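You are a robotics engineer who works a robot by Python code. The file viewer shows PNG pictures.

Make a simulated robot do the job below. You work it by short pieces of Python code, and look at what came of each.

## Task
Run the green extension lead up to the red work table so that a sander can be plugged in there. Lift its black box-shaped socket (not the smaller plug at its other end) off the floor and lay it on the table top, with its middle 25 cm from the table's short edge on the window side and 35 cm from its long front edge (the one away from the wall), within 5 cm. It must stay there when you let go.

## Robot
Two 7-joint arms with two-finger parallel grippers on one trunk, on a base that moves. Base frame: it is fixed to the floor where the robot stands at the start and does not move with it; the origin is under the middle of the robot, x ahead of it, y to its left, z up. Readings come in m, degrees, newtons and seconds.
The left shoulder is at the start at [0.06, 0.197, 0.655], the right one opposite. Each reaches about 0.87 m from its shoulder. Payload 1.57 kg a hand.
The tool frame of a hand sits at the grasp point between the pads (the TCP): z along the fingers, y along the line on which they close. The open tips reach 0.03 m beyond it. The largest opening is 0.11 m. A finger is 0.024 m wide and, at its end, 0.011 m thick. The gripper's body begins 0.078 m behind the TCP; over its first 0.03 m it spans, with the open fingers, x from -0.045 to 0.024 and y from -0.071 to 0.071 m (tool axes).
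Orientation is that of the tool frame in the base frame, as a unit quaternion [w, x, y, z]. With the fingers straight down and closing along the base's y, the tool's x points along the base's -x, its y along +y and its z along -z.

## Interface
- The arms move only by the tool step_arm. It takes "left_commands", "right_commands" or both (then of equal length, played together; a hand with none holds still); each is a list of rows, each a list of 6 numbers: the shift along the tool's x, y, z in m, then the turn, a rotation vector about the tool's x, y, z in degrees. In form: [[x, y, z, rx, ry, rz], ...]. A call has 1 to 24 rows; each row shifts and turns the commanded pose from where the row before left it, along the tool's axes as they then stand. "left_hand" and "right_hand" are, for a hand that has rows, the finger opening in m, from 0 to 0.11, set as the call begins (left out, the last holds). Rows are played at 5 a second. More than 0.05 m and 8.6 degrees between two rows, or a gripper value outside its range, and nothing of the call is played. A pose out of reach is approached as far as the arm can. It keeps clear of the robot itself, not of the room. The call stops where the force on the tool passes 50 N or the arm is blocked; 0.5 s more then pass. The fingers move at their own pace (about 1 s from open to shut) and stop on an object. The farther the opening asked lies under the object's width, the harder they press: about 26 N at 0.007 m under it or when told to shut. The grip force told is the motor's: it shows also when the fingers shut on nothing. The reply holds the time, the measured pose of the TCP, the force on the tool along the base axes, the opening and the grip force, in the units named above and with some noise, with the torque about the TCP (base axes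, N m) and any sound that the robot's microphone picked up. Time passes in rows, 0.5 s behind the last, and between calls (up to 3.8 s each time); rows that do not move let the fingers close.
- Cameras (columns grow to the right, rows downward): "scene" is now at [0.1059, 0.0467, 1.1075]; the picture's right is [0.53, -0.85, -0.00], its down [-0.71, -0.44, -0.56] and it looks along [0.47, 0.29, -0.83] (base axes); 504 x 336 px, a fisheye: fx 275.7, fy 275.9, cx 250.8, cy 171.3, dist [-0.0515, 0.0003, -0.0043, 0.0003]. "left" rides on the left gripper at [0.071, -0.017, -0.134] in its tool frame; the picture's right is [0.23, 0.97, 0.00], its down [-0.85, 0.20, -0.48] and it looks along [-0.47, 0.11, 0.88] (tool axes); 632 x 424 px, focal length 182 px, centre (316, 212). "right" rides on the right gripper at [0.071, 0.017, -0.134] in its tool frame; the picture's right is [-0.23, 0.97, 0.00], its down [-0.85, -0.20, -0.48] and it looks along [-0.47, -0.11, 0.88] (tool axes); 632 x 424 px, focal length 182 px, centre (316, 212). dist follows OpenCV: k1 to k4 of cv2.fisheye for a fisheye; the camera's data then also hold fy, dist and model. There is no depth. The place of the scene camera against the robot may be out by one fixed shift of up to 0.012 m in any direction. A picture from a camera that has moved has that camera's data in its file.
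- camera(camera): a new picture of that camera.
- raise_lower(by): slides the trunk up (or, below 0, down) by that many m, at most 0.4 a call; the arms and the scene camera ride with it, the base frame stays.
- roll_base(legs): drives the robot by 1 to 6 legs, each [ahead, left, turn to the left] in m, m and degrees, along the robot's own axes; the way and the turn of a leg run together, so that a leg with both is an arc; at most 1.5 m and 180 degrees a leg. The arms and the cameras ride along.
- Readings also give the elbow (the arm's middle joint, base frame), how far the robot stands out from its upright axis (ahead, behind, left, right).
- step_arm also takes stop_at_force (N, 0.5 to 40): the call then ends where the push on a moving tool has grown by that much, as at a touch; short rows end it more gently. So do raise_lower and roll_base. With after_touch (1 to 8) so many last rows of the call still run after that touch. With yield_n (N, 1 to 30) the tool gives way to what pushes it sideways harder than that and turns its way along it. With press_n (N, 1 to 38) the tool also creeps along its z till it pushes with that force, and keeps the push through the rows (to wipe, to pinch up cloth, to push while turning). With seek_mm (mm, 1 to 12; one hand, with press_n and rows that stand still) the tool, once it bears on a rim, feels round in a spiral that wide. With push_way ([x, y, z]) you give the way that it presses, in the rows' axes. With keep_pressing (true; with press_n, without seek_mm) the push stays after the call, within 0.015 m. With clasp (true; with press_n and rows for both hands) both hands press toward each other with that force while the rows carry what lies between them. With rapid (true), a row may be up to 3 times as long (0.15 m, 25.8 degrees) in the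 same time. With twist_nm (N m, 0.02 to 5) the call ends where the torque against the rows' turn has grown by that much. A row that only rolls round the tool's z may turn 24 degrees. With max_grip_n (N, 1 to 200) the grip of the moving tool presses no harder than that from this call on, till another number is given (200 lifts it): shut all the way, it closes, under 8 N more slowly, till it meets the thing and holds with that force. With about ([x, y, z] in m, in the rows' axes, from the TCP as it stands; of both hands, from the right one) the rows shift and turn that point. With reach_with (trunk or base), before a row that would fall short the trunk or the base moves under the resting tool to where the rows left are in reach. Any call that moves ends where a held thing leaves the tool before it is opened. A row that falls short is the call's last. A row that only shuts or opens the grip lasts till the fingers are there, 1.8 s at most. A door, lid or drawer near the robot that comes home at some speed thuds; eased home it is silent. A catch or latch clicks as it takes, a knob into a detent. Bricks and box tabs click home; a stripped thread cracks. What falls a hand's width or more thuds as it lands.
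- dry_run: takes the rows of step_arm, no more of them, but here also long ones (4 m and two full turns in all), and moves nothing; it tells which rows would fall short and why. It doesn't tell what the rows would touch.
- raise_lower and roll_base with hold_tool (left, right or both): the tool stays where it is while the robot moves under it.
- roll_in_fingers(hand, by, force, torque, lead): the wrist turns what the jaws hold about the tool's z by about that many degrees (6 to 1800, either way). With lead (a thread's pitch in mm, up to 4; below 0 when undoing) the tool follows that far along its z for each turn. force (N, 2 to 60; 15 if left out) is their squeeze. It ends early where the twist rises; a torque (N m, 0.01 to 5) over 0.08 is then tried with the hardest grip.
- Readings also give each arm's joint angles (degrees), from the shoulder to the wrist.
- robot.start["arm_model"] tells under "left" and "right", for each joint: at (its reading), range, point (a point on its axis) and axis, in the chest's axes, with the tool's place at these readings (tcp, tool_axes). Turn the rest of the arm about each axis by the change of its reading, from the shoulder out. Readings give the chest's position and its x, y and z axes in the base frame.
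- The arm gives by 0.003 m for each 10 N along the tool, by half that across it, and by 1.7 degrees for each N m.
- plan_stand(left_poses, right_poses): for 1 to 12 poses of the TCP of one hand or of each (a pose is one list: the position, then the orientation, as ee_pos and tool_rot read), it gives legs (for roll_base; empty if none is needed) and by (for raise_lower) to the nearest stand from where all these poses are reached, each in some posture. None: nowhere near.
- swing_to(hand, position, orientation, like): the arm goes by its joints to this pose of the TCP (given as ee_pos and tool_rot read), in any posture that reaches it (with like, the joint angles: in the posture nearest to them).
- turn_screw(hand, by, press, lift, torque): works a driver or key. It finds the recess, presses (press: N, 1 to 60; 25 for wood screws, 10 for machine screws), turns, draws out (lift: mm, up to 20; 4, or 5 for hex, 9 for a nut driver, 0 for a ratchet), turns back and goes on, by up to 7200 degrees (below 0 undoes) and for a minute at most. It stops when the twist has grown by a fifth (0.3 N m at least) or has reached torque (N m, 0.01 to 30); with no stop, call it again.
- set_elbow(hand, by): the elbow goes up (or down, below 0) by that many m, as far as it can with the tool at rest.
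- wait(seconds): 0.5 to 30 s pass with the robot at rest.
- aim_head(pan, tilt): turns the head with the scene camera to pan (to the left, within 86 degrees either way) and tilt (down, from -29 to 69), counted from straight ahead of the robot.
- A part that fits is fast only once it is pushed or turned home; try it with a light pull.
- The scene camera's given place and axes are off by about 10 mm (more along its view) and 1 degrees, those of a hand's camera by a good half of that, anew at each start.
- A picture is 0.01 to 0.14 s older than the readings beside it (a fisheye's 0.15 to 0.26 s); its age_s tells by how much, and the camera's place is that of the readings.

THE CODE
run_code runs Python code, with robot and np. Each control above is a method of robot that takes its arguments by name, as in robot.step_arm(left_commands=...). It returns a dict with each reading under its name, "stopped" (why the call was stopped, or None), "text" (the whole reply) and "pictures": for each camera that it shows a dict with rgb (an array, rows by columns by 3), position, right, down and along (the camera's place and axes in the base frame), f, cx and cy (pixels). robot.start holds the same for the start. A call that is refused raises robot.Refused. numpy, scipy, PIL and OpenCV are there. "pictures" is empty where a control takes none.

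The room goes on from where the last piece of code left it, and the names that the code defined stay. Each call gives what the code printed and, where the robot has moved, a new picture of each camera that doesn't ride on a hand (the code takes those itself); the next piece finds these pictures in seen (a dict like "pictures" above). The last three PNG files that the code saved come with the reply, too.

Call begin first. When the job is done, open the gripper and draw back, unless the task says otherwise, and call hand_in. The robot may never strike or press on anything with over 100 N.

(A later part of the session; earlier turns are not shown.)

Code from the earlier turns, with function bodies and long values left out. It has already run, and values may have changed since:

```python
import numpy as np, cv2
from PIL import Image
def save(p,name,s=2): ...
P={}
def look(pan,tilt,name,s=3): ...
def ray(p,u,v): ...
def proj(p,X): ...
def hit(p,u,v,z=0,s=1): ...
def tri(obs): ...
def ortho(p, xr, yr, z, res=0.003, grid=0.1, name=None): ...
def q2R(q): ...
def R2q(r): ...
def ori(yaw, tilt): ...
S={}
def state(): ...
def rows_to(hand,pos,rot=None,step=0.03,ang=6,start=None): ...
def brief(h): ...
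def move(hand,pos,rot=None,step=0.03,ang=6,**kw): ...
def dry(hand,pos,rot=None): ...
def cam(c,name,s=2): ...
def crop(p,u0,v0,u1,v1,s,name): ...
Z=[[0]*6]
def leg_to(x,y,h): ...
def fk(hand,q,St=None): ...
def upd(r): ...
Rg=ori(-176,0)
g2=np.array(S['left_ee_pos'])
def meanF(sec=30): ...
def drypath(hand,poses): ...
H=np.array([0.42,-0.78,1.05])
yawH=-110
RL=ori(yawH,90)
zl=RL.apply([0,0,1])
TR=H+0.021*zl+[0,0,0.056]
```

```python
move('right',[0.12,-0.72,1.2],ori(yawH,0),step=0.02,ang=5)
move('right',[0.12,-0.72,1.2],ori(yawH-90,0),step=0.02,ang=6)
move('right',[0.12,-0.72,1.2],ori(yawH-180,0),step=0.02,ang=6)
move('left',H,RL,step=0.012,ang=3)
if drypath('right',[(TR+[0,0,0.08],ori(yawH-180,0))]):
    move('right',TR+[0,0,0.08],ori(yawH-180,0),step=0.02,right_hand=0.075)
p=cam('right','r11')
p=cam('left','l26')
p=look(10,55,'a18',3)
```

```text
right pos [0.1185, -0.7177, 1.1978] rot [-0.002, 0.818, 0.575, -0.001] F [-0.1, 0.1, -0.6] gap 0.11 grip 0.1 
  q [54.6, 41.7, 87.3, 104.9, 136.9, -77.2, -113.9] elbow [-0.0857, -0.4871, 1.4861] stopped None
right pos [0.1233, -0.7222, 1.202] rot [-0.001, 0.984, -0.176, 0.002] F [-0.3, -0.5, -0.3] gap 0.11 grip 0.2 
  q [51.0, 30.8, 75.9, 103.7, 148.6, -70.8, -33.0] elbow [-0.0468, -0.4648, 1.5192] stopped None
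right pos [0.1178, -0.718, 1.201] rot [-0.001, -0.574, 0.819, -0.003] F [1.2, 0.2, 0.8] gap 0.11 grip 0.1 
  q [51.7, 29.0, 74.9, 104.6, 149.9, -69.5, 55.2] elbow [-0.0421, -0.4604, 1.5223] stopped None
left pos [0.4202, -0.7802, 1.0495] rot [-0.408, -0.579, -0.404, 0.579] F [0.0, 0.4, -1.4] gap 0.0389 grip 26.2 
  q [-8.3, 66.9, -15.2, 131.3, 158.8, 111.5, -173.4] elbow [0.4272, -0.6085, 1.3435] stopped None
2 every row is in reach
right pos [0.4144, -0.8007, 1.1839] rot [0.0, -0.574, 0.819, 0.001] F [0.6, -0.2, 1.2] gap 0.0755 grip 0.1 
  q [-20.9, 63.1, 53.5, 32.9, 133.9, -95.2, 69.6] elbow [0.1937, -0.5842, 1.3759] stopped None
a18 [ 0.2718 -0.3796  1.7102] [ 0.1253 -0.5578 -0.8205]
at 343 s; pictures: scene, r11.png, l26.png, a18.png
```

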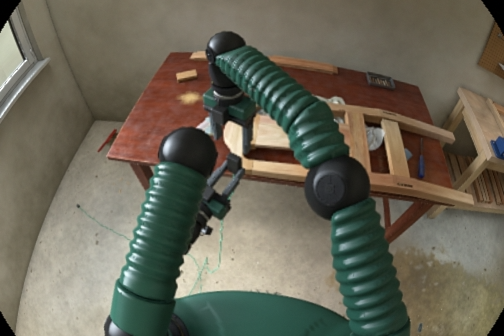

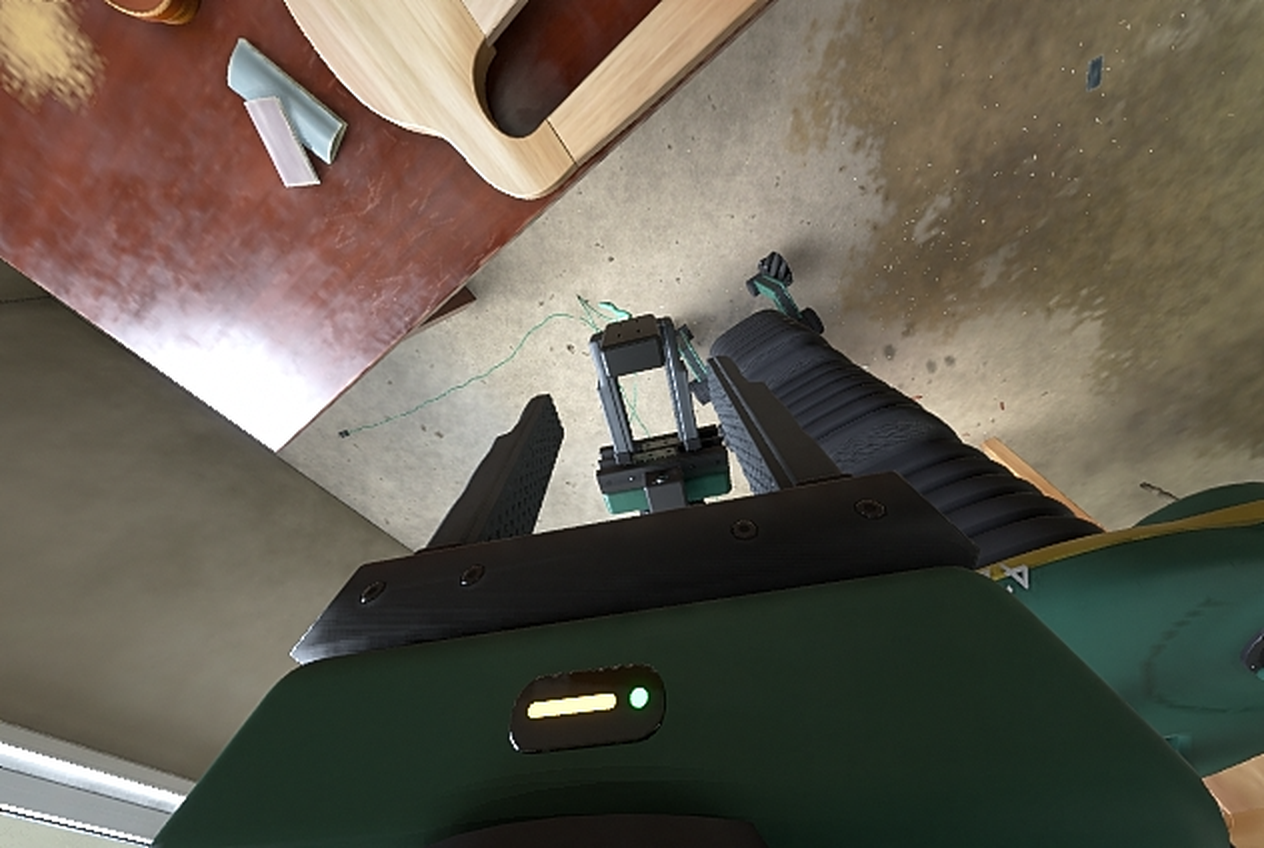

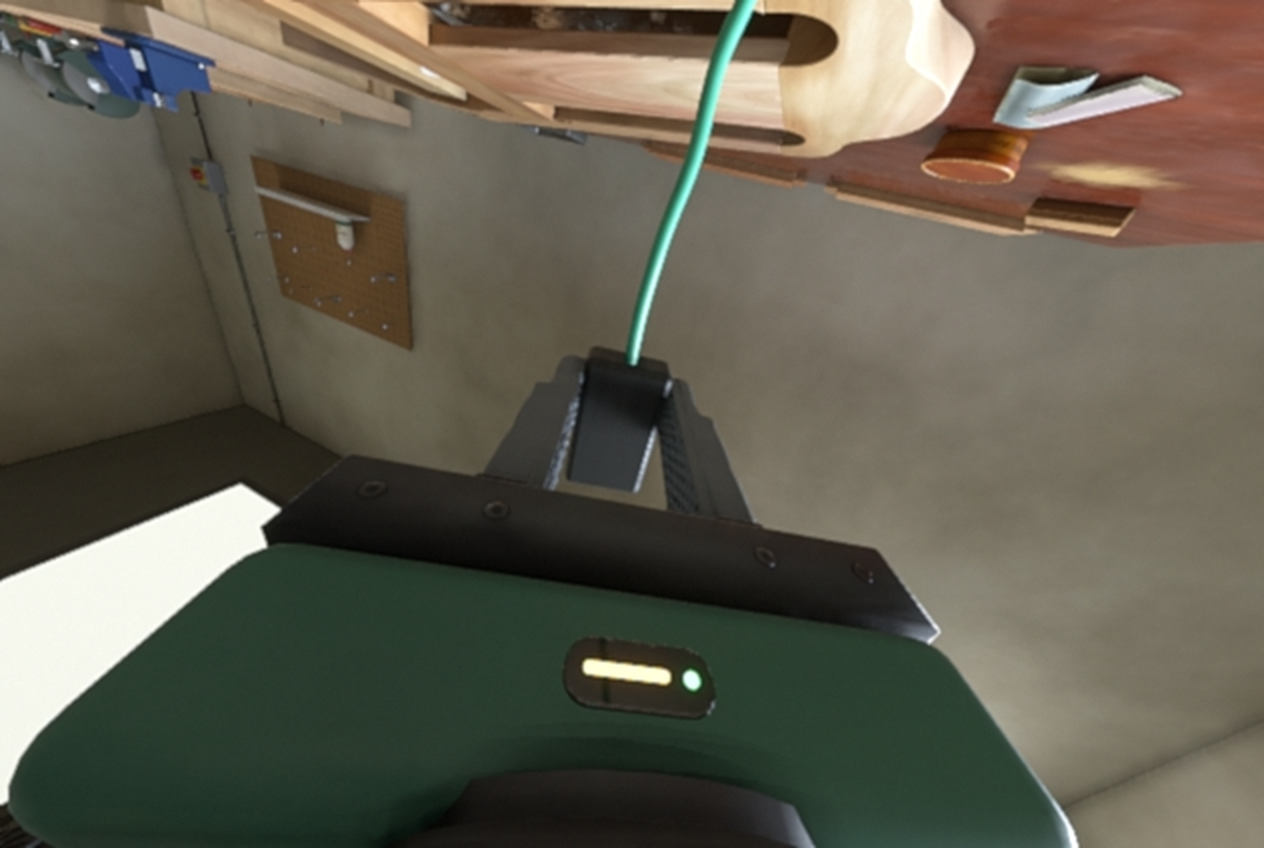

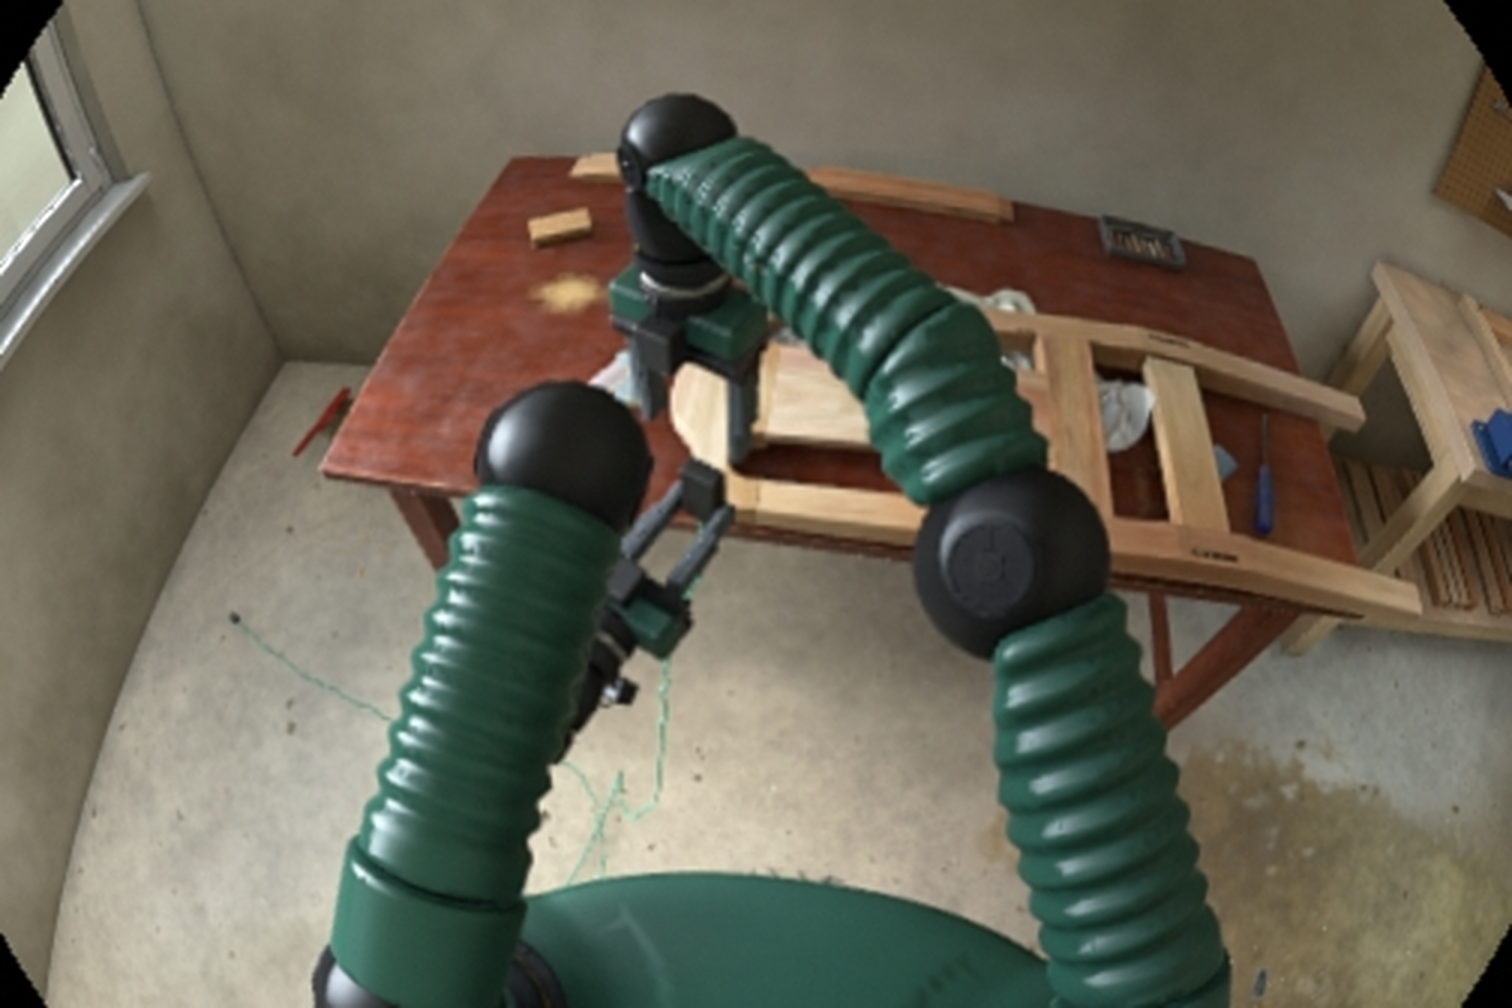

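```python
state()
Hm=np.array(S['left_ee_pos']); zl=q2R(S['left_tool_rot']).apply([0,0,1])
TR=Hm+0.021*zl+[0,0,0.056]
move('right',TR+[0,0,0.03],ori(yawH-180,0),step=0.01)
move('right',TR,ori(yawH-180,0),step=0.004,stop_at_force=4)
p=cam('right','r12'); crop(p,240,140,400,260,7,'c1.png')
p=cam('left','l27'); crop(p,230,150,390,270,7,'c2.png')
p=cam('scene','a19',3); crop(p,200,120,270,190,12,'c3.png')
```

```text
right pos [0.415, -0.7977, 1.133] rot [-0.001, -0.573, 0.819, 0.002] F [0.2, -0.3, 0.9] gap 0.0755 grip 0.1 
  q [-16.7, 63.9, 53.6, 44.8, 133.5, -86.6, 74.0] elbow [0.1774, -0.5906, 1.3734] stopped None
right pos [0.4116, -0.7993, 1.1024] rot [-0.002, -0.574, 0.819, 0.0] F [-0.2, 0.7, -0.5] gap 0.0755 grip 0.1 
  q [-15.2, 65.3, 53.1, 48.7, 132.6, -82.2, 75.3] elbow [0.1716, -0.5968, 1.3689] stopped None
at 347 s; pictures: scene, c2.png, a19.png, c3.png
```

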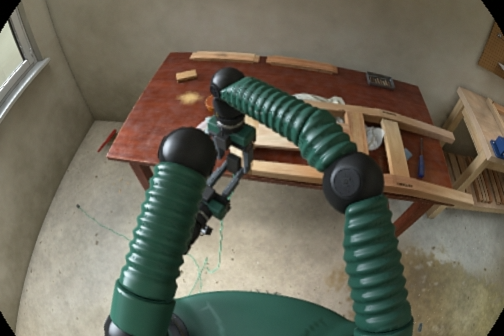

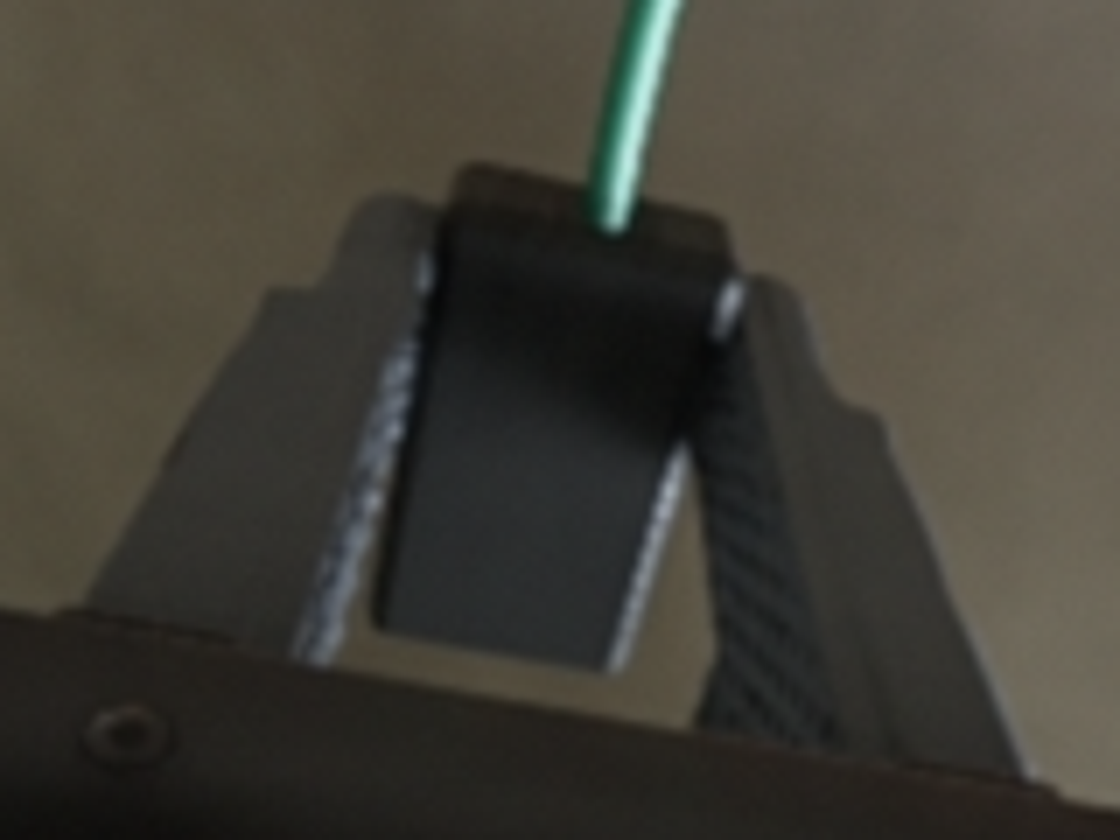

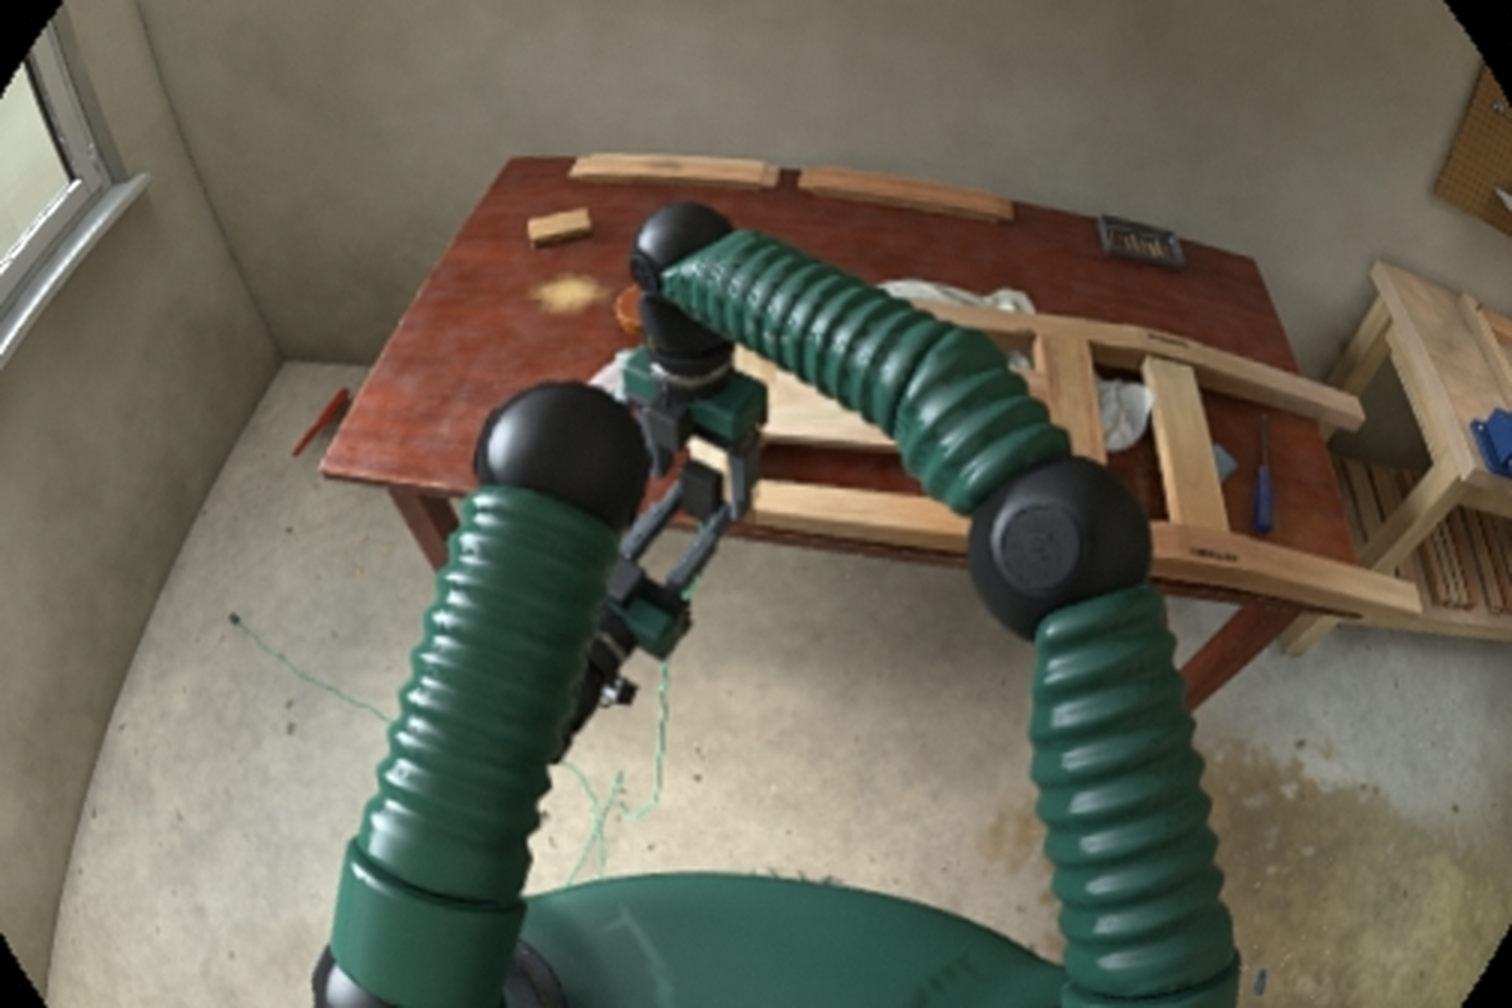

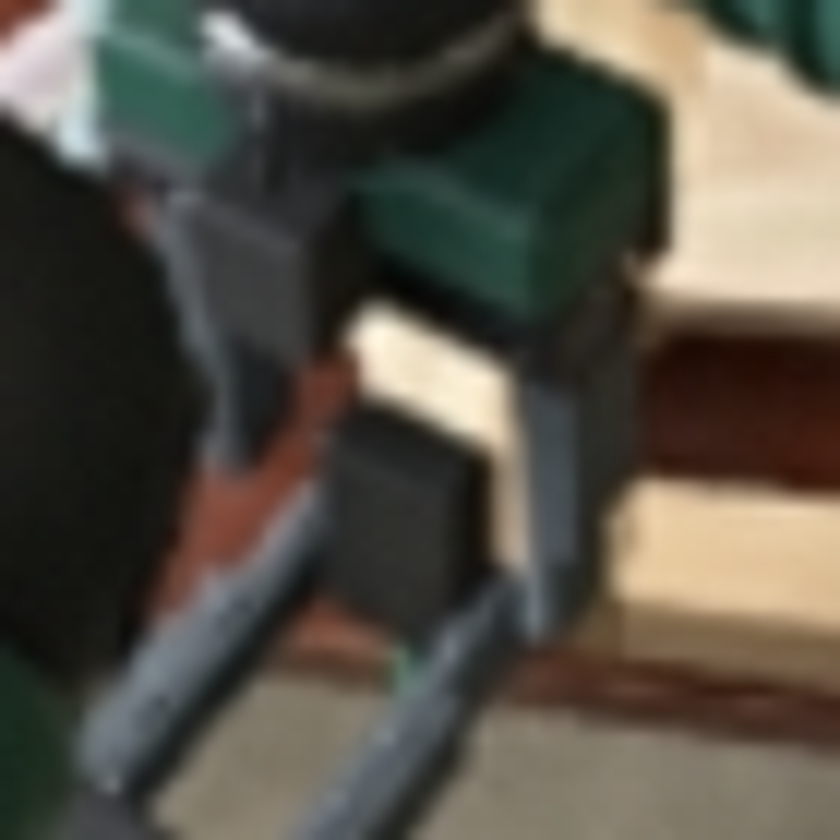

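```python
crop(P['r12'],240,140,400,260,7,'c1.png')
def tool_pt(hand,X): return np.array(S[hand+'_ee_pos'])+q2R(S[hand+'_tool_rot']).apply(X)
im=np.array(Image.fromarray(P['r12']['rgb']).crop((240,140,400,260)).resize((1120,840),Image.BICUBIC))
for sx in(-.048,.022):
  for sy in(-.02,.02):
    for sz in(.008,.033):
        u,v=proj(P['r12'],tool_pt('left',[sx,sy,sz])); cv2.circle(im,(int((u-240+.5)*7),int((v-140+.5)*7)),4,(255,0,0),-1)
for sy in(-.0377,.0377):
  for sx in (-.012,.012):
    u,v=proj(P['r12'],tool_pt('right',[sx,sy,0.03])); cv2.circle(im,(int((u-240+.5)*7),int((v-140+.5)*7)),4,(255,255,0),-1)
Image.fromarray(im).save('c1.png')
```

```text
at 347 s; pictures: c1.png
```

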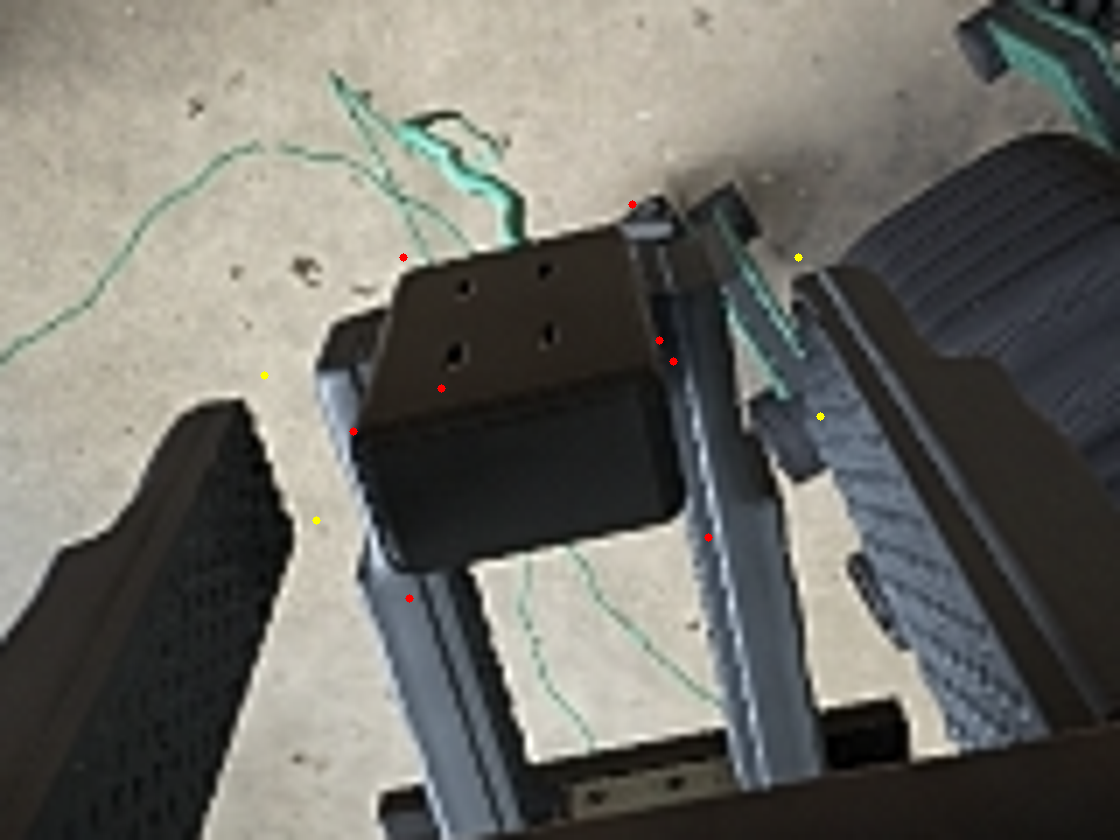

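```python
r=upd(robot.step_arm(right_commands=Z*7,right_hand=0.0)); brief('right'); brief('left')
if 0.035<S['right_finger_gap']<0.043 and S['right_grip_force']>20:
    r=upd(robot.step_arm(left_commands=Z*5,left_hand=0.08)); brief('left')
    Lback=Hm-0.07*zl+[0,0,-0.02]
    if drypath('left',[(Lback,RL)]):
        move('left',Lback,RL,step=0.01)
        p=cam('left','l28'); p=cam('right','r13')
```

```text
right pos [0.4117, -0.7998, 1.1028] rot [0.003, -0.574, 0.819, 0.0] F [2.0, -0.8, 1.8] gap 0.0387 grip 26.1 
  q [-15.0, 65.3, 53.3, 48.6, 132.8, -82.1, 75.0] elbow [0.1686, -0.5956, 1.3631] stopped None
left pos [0.4203, -0.7794, 1.0479] rot [0.408, 0.579, 0.405, -0.578] F [-2.7, -0.3, -2.9] gap 0.0389 grip 25.9 
  q [-8.4, 66.8, -15.2, 131.5, 158.8, 111.5, -173.5] elbow [0.4272, -0.6085, 1.3435] stopped None
left pos [0.4197, -0.7803, 1.0489] rot [0.407, 0.579, 0.405, -0.579] F [0.2, 0.2, -0.8] gap 0.0798 grip 0.0 
  q [-9.3, 66.8, -15.9, 131.6, 159.3, 111.6, -172.7] elbow [0.4235, -0.6079, 1.3471] stopped None
1 left hand would fall short: row 1 (row 1: joint 6, 7 at its end (1 is at the shoulder); short by 0.055 m and 0.0 degrees; another posture of the arm reaches the last pose; with reach_with the robot looks for a place from which the rows are in reach)
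at 351 s; pictures: scene
```

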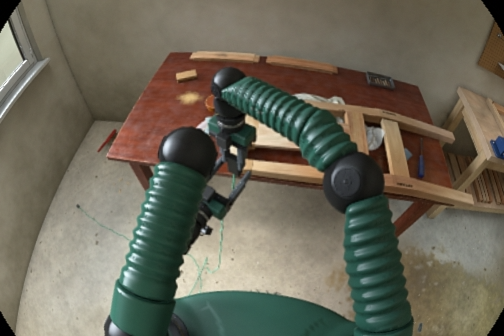

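```python
state()
W=np.array(S['left_ee_pos'])-0.243*zl
def pitch_pose(t): 
    Rr=ori(yawH,t); return (W+0.243*Rr.apply([0,0,1]),Rr)
path=[pitch_pose(75),pitch_pose(60),pitch_pose(45)]
print([p[0] for p in path])
if drypath('left',path):
    for pp,rr in path: move('left',pp,rr,step=0.012,ang=3)
p=cam('left','l28'); p=cam('right','r13')
```

```text
[array([ 0.423 , -0.7726,  0.985 ]), array([ 0.4313, -0.7498,  0.9264]), array([ 0.4445, -0.7135,  0.8761])]
3 every row is in reach
left pos [0.4224, -0.7725, 0.9877] rot [0.347, 0.648, 0.456, -0.502] F [0.4, -0.1, -0.7] gap 0.0798 grip 0.0 
  q [-11.2, 67.4, -17.5, 131.3, 158.4, 97.5, -170.8] elbow [0.4142, -0.6096, 1.3442] stopped None
left pos [0.4306, -0.7498, 0.9248] rot [0.288, 0.71, 0.495, -0.41] F [0.1, -0.4, -0.3] gap 0.0798 grip 0.1 
  q [-13.8, 68.7, -19.4, 131.1, 157.2, 83.7, -169.2] elbow [0.402, -0.6078, 1.3379] stopped None
left pos [0.4429, -0.7122, 0.8772] rot [0.221, 0.757, 0.529, -0.312] F [0.9, 1.0, 0.0] gap 0.0798 grip 0.1 
  q [-21.9, 71.2, -26.1, 131.6, 155.2, 72.3, -160.6] elbow [0.3624, -0.6018, 1.3256] stopped None
at 357 s; pictures: scene, l28.png, r13.png
```

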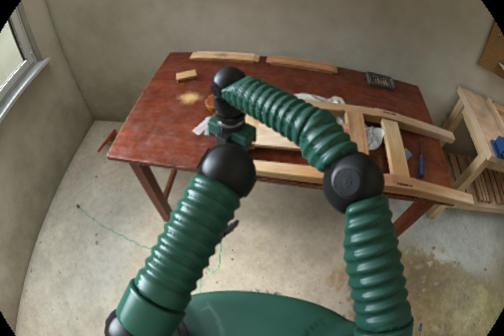

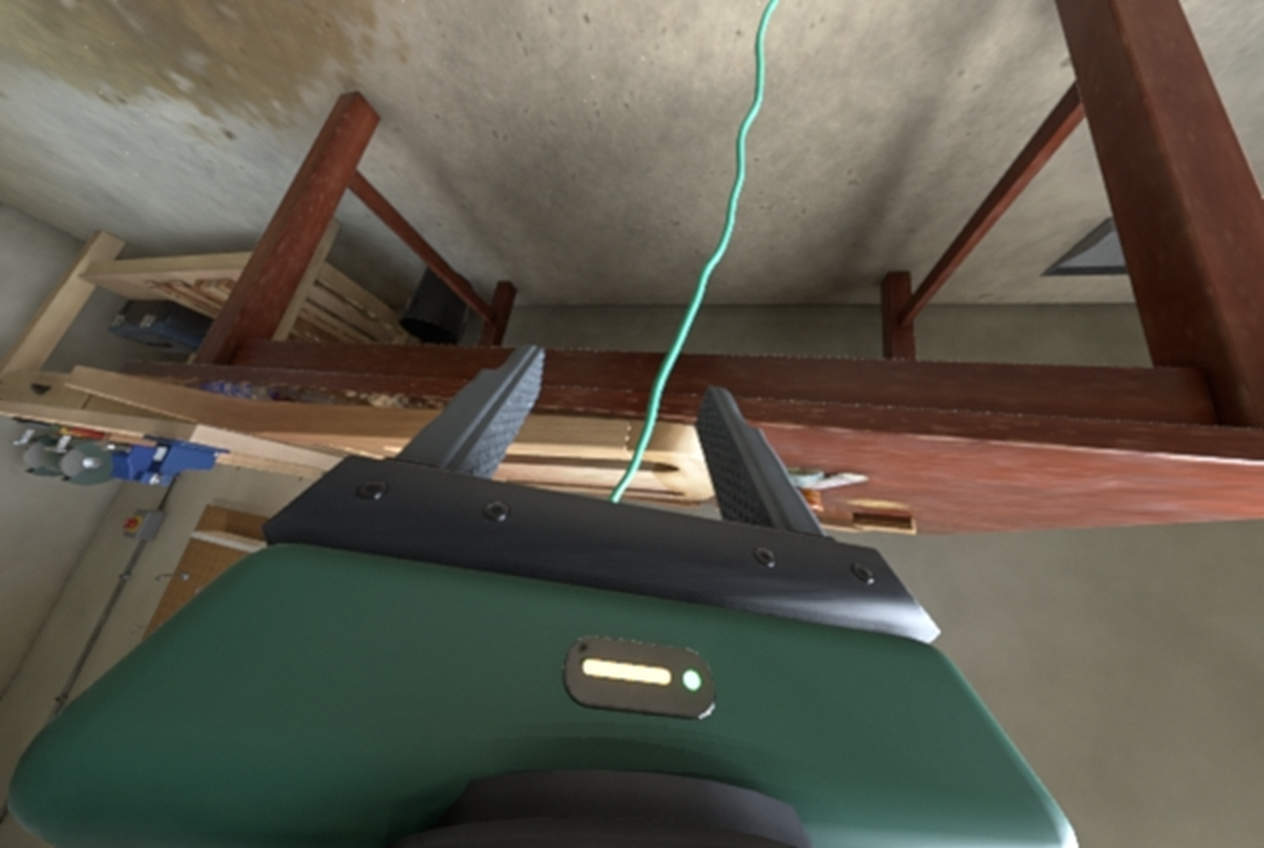

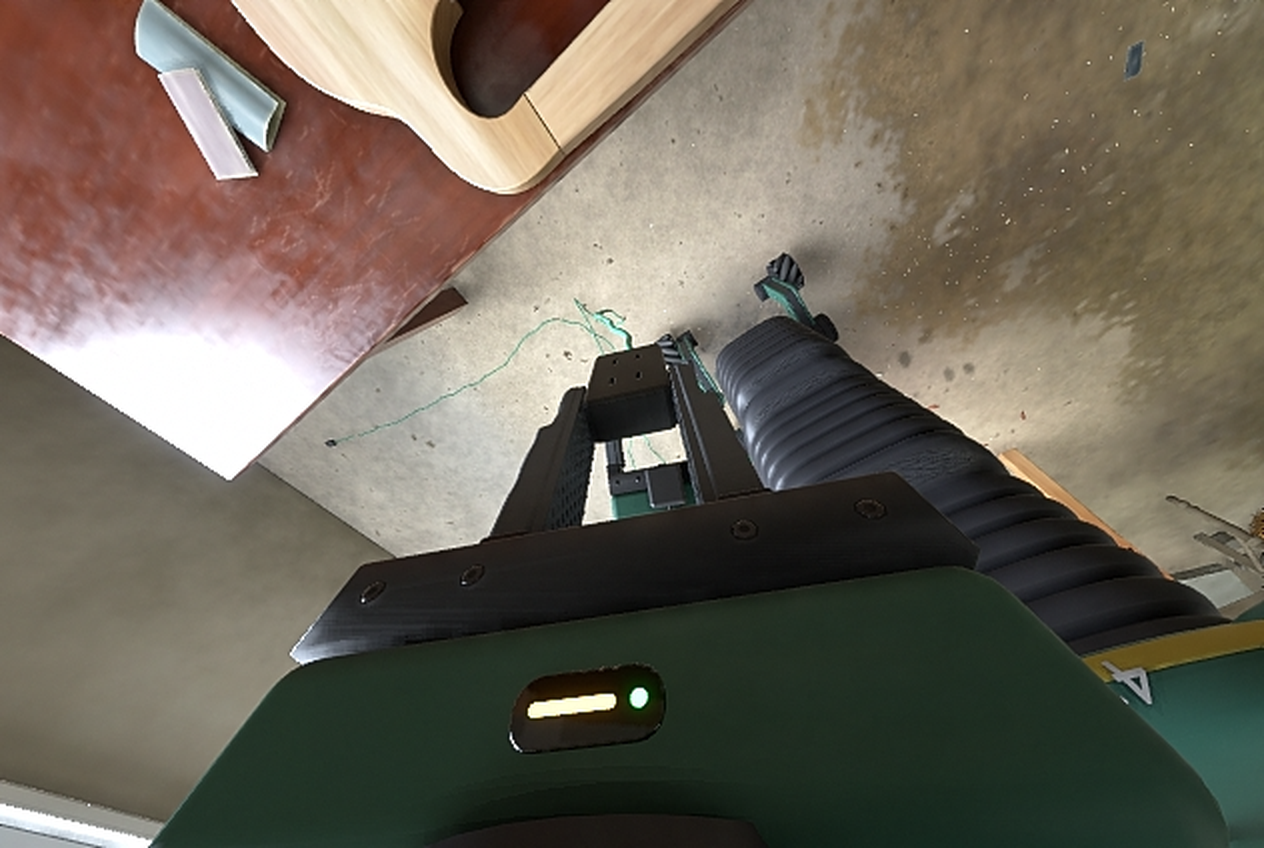

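```python
def jpath(hand,qs,dq=7,show=True):
    q=np.array(S[hand+'_joint angles']); prev=fk(hand,q); rows=[]
    for qt in qs:
        qt=np.array(qt,float); n=int(np.ceil(np.abs(qt-q).max()/dq))
        for i in range(1,n+1):
            cur=fk(hand,q+(qt-q)*i/n); rows+=rows_to(hand,cur[0],cur[1],0.04,8,start=prev); prev=cur
            if show and (i%3==0 or i==n): print(cur[0],cur[1].apply([0,0,1]))
        q=qt
    return rows
state()
rows1=jpath('left',[[45,45,0,120,150,25,-160]]); print(len(rows1)); r=robot.dry_run(left_commands=rows1[:24]); print(r['text'])
```

```text
[ 0.5309 -0.7337  0.8866] [-0.0688 -0.6728 -0.7366]
[ 0.6336 -0.7361  0.9121] [ 0.0891 -0.6457 -0.7584]
[ 0.7478 -0.7064  0.9534] [ 0.2433 -0.5824 -0.7756]
[ 0.7863 -0.6873  0.9702] [ 0.2937 -0.5514 -0.7808]
13
every row is in reach
at 357 s; pictures: scene
```

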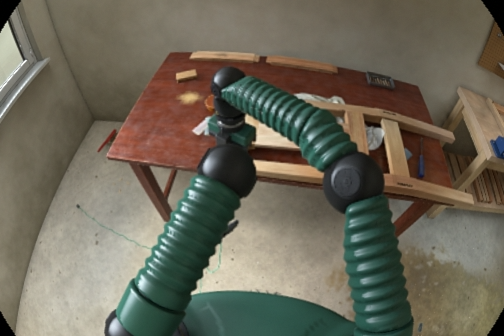

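```python
r=upd(robot.step_arm(left_commands=rows1)); brief('left')
q=np.array(S['left_joint angles']); qt=q.copy(); qt[4]=15; qt[6]=q[6]+(q[4]-15); qt[5]=22; qt[1]=min(q[1],35); qt[3]=110
print(qt)
rows2=jpath('left',[qt],dq=7); print(len(rows2)); r=robot.dry_run(left_commands=rows2[:24]); print(r['text'])
```

```text
left pos [0.7869, -0.689, 0.9657] rot [0.268, 0.428, 0.842, -0.19] F [-0.2, 0.5, -0.1] gap 0.0798 grip 0.0 
  q [10.6, 55.2, -39.4, 119.6, 132.9, 43.5, -120.1] elbow [0.5338, -0.5664, 1.4121] stopped None
[ 10.6  35.  -39.4 110.   15.   22.   -2.2]
[ 0.7623 -0.6814  0.9706] [ 0.1585 -0.4729 -0.8667]
[ 0.7519 -0.6644  0.9787] [ 0.096  -0.3563 -0.9294]
[ 0.7597 -0.6436  0.9945] [ 0.1108 -0.2311 -0.9666]
[ 0.7835 -0.6259  1.019 ] [ 0.1935 -0.1262 -0.9729]
[ 0.8179 -0.6163  1.0531] [ 0.3231 -0.063  -0.9443]
[ 0.8435 -0.6158  1.0812] [ 0.4218 -0.0497 -0.9053]
17
every row is in reach
at 361 s; pictures: scene
```

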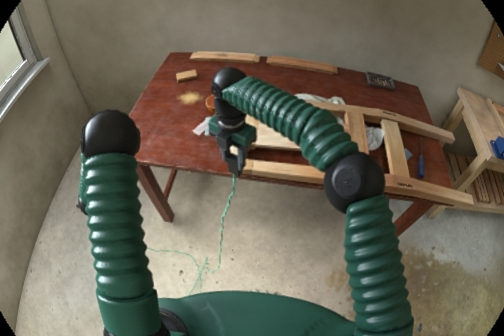

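```python
r=upd(robot.step_arm(left_commands=rows2)); brief('left')
TR2=np.array([0.42,-0.73,1.08]); RR2=ori(200,-70)
TRm=np.array([0.41,-0.77,1.10])
pathR=[(TRm,ori(135,0)),(TRm,ori(200,0)),(TR2,RR2)]
okR=drypath('right',pathR)
zr=RR2.apply([0,0,1]); RL2=ori(200,48); zl2=RL2.apply([0,0,1])
GL=TR2+0.053*zr-0.027*zl2; print(GL)
okL=drypath('left',[([0.72,-0.62,1.1],ori(-110,15)),(GL-0.08*zl2,RL2),(GL,RL2)])
if okR:
    for pp,rr in pathR: move('right',pp,rr,step=0.012,ang=3.5)
    p=cam('scene','a20',3); p=cam('left','l29')
```

```text
left pos [0.8427, -0.6189, 1.0799] rot [0.214, 0.301, 0.928, 0.043] F [0.4, -0.5, 0.6] gap 0.0798 grip 0.1 
  q [-6.0, 48.7, -64.2, 109.8, 54.9, 32.7, -32.9] elbow [0.4655, -0.5527, 1.4504] stopped None
9 every row is in reach
[ 0.4857 -0.7061  1.0799]
6 every row is in reach
right pos [0.4097, -0.7696, 1.0994] rot [-0.001, 0.924, -0.383, 0.002] F [0.3, -1.1, 1.0] gap 0.0387 grip 26.1 
  q [-8.5, 64.5, 62.9, 61.9, 125.4, -80.4, 19.0] elbow [0.1456, -0.6025, 1.3744] stopped None
right pos [0.4091, -0.7689, 1.0995] rot [-0.001, 0.985, 0.175, -0.004] F [-0.3, 0.2, -0.3] gap 0.0392 grip 26.1 
  q [-7.2, 68.4, 70.3, 61.3, 118.1, -84.6, -44.1] elbow [0.1423, -0.6125, 1.3582] stopped None
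right pos [0.4207, -0.7297, 1.0822] rot [-0.095, 0.808, 0.142, 0.564] F [-0.6, -0.7, -0.1] gap 0.0392 grip 26.2 
  q [28.4, 107.1, 93.8, 85.0, 136.0, -54.9, -72.7] elbow [-0.0399, -0.6099, 1.1655] stopped None
at 378 s; pictures: scene, a20.png, l29.png
```

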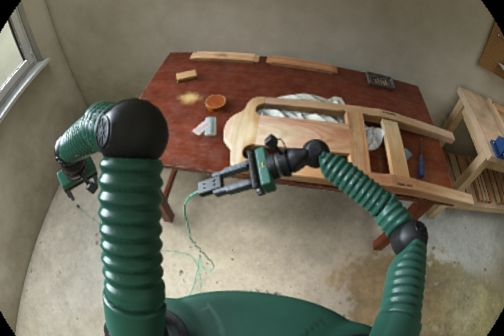

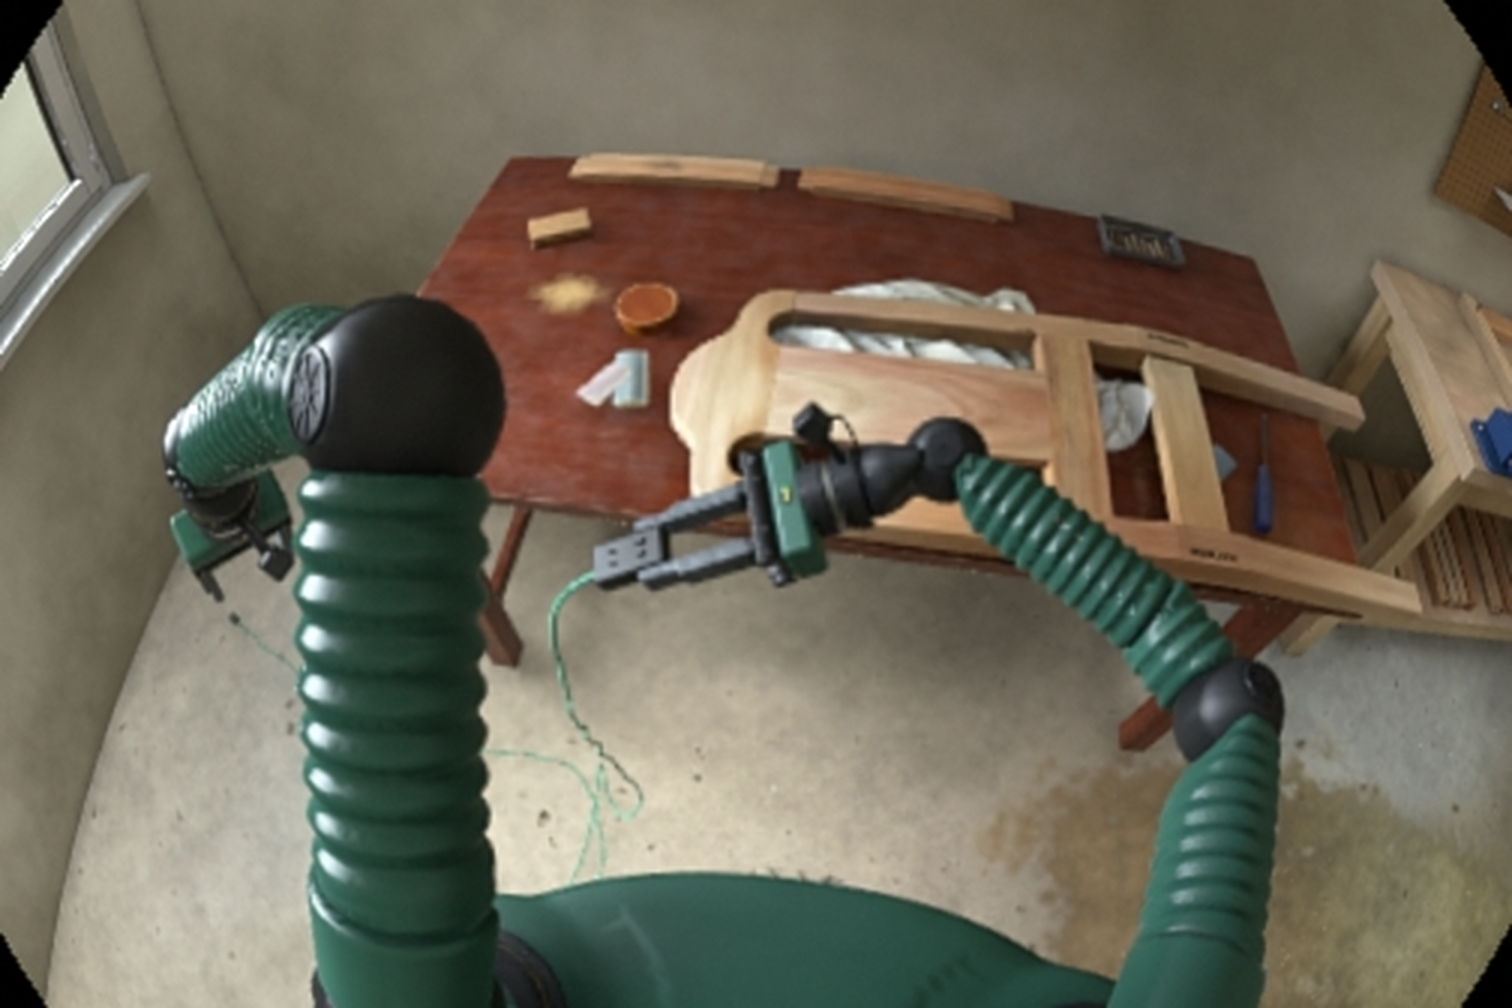

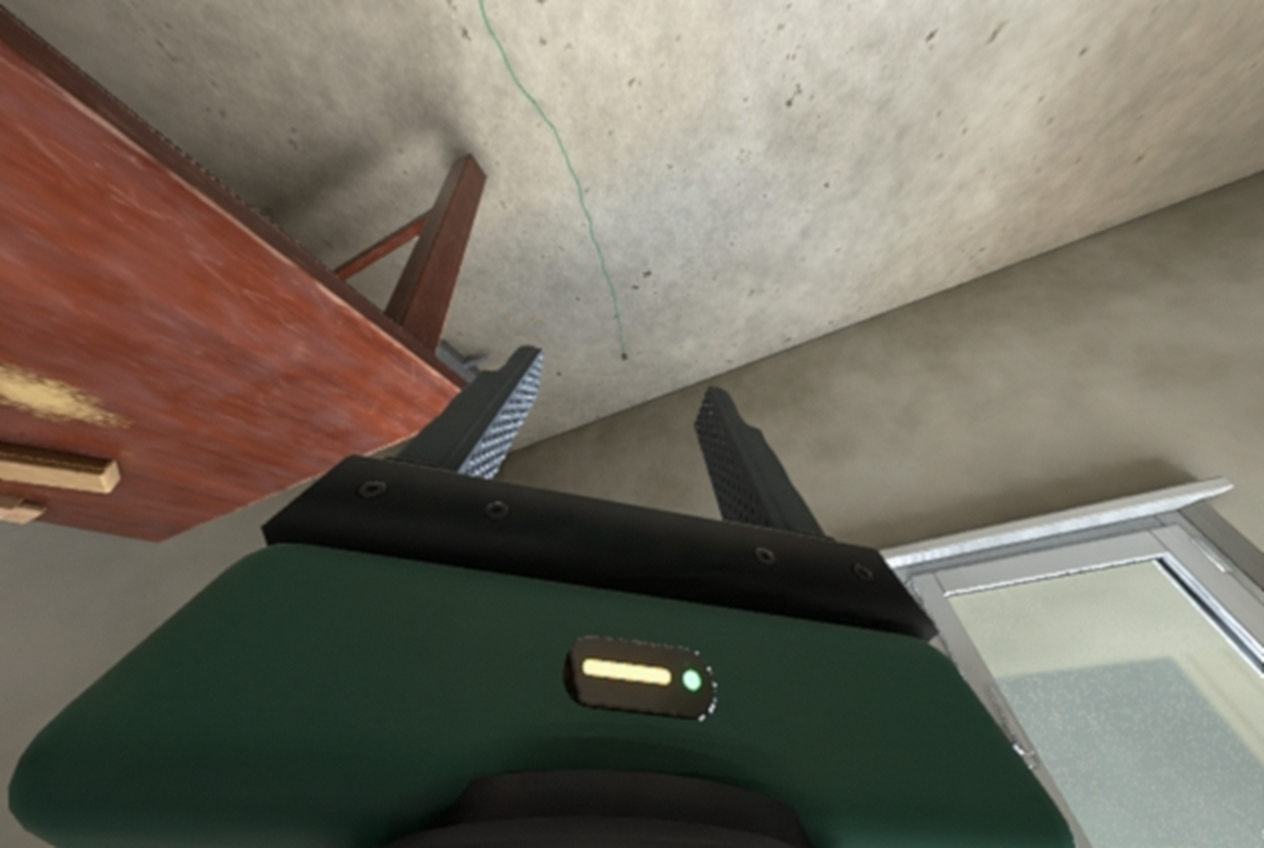

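```python
state()
path=[([0.74,-0.62,0.95],ori(-110,10)),([0.68,-0.62,0.68],ori(-150,0))]
if drypath('left',path):
    for pp,rr in path: move('left',pp,rr,step=0.02,ang=5)
    p=cam('left','l30')
    ortho(p,(0.3,1.1),(-1.1,-0.2),0.003,0.0008,0.1,'o1.png');
    crop(P['a20'],170,225,235,300,12,'c1.png')
```

```text
5 every row is in reach
left pos [0.7383, -0.6163, 0.9504] rot [0.047, 0.817, 0.571, -0.071] F [0.5, -0.1, 0.1] gap 0.0798 grip 0.0 
  q [25.1, 46.7, -25.2, 111.3, 55.8, 33.4, -115.1] elbow [0.581, -0.5232, 1.4455] stopped None
left pos [0.6787, -0.6201, 0.6794] rot [0.001, 0.966, 0.259, -0.001] F [0.5, 0.3, -0.8] gap 0.0798 grip 0.1 
  q [27.0, 89.4, -8.0, 84.1, 53.5, 10.3, -142.8] elbow [0.6077, -0.5767, 1.2272] stopped None
at 385 s; pictures: scene, l30.png, o1.png, c1.png
```

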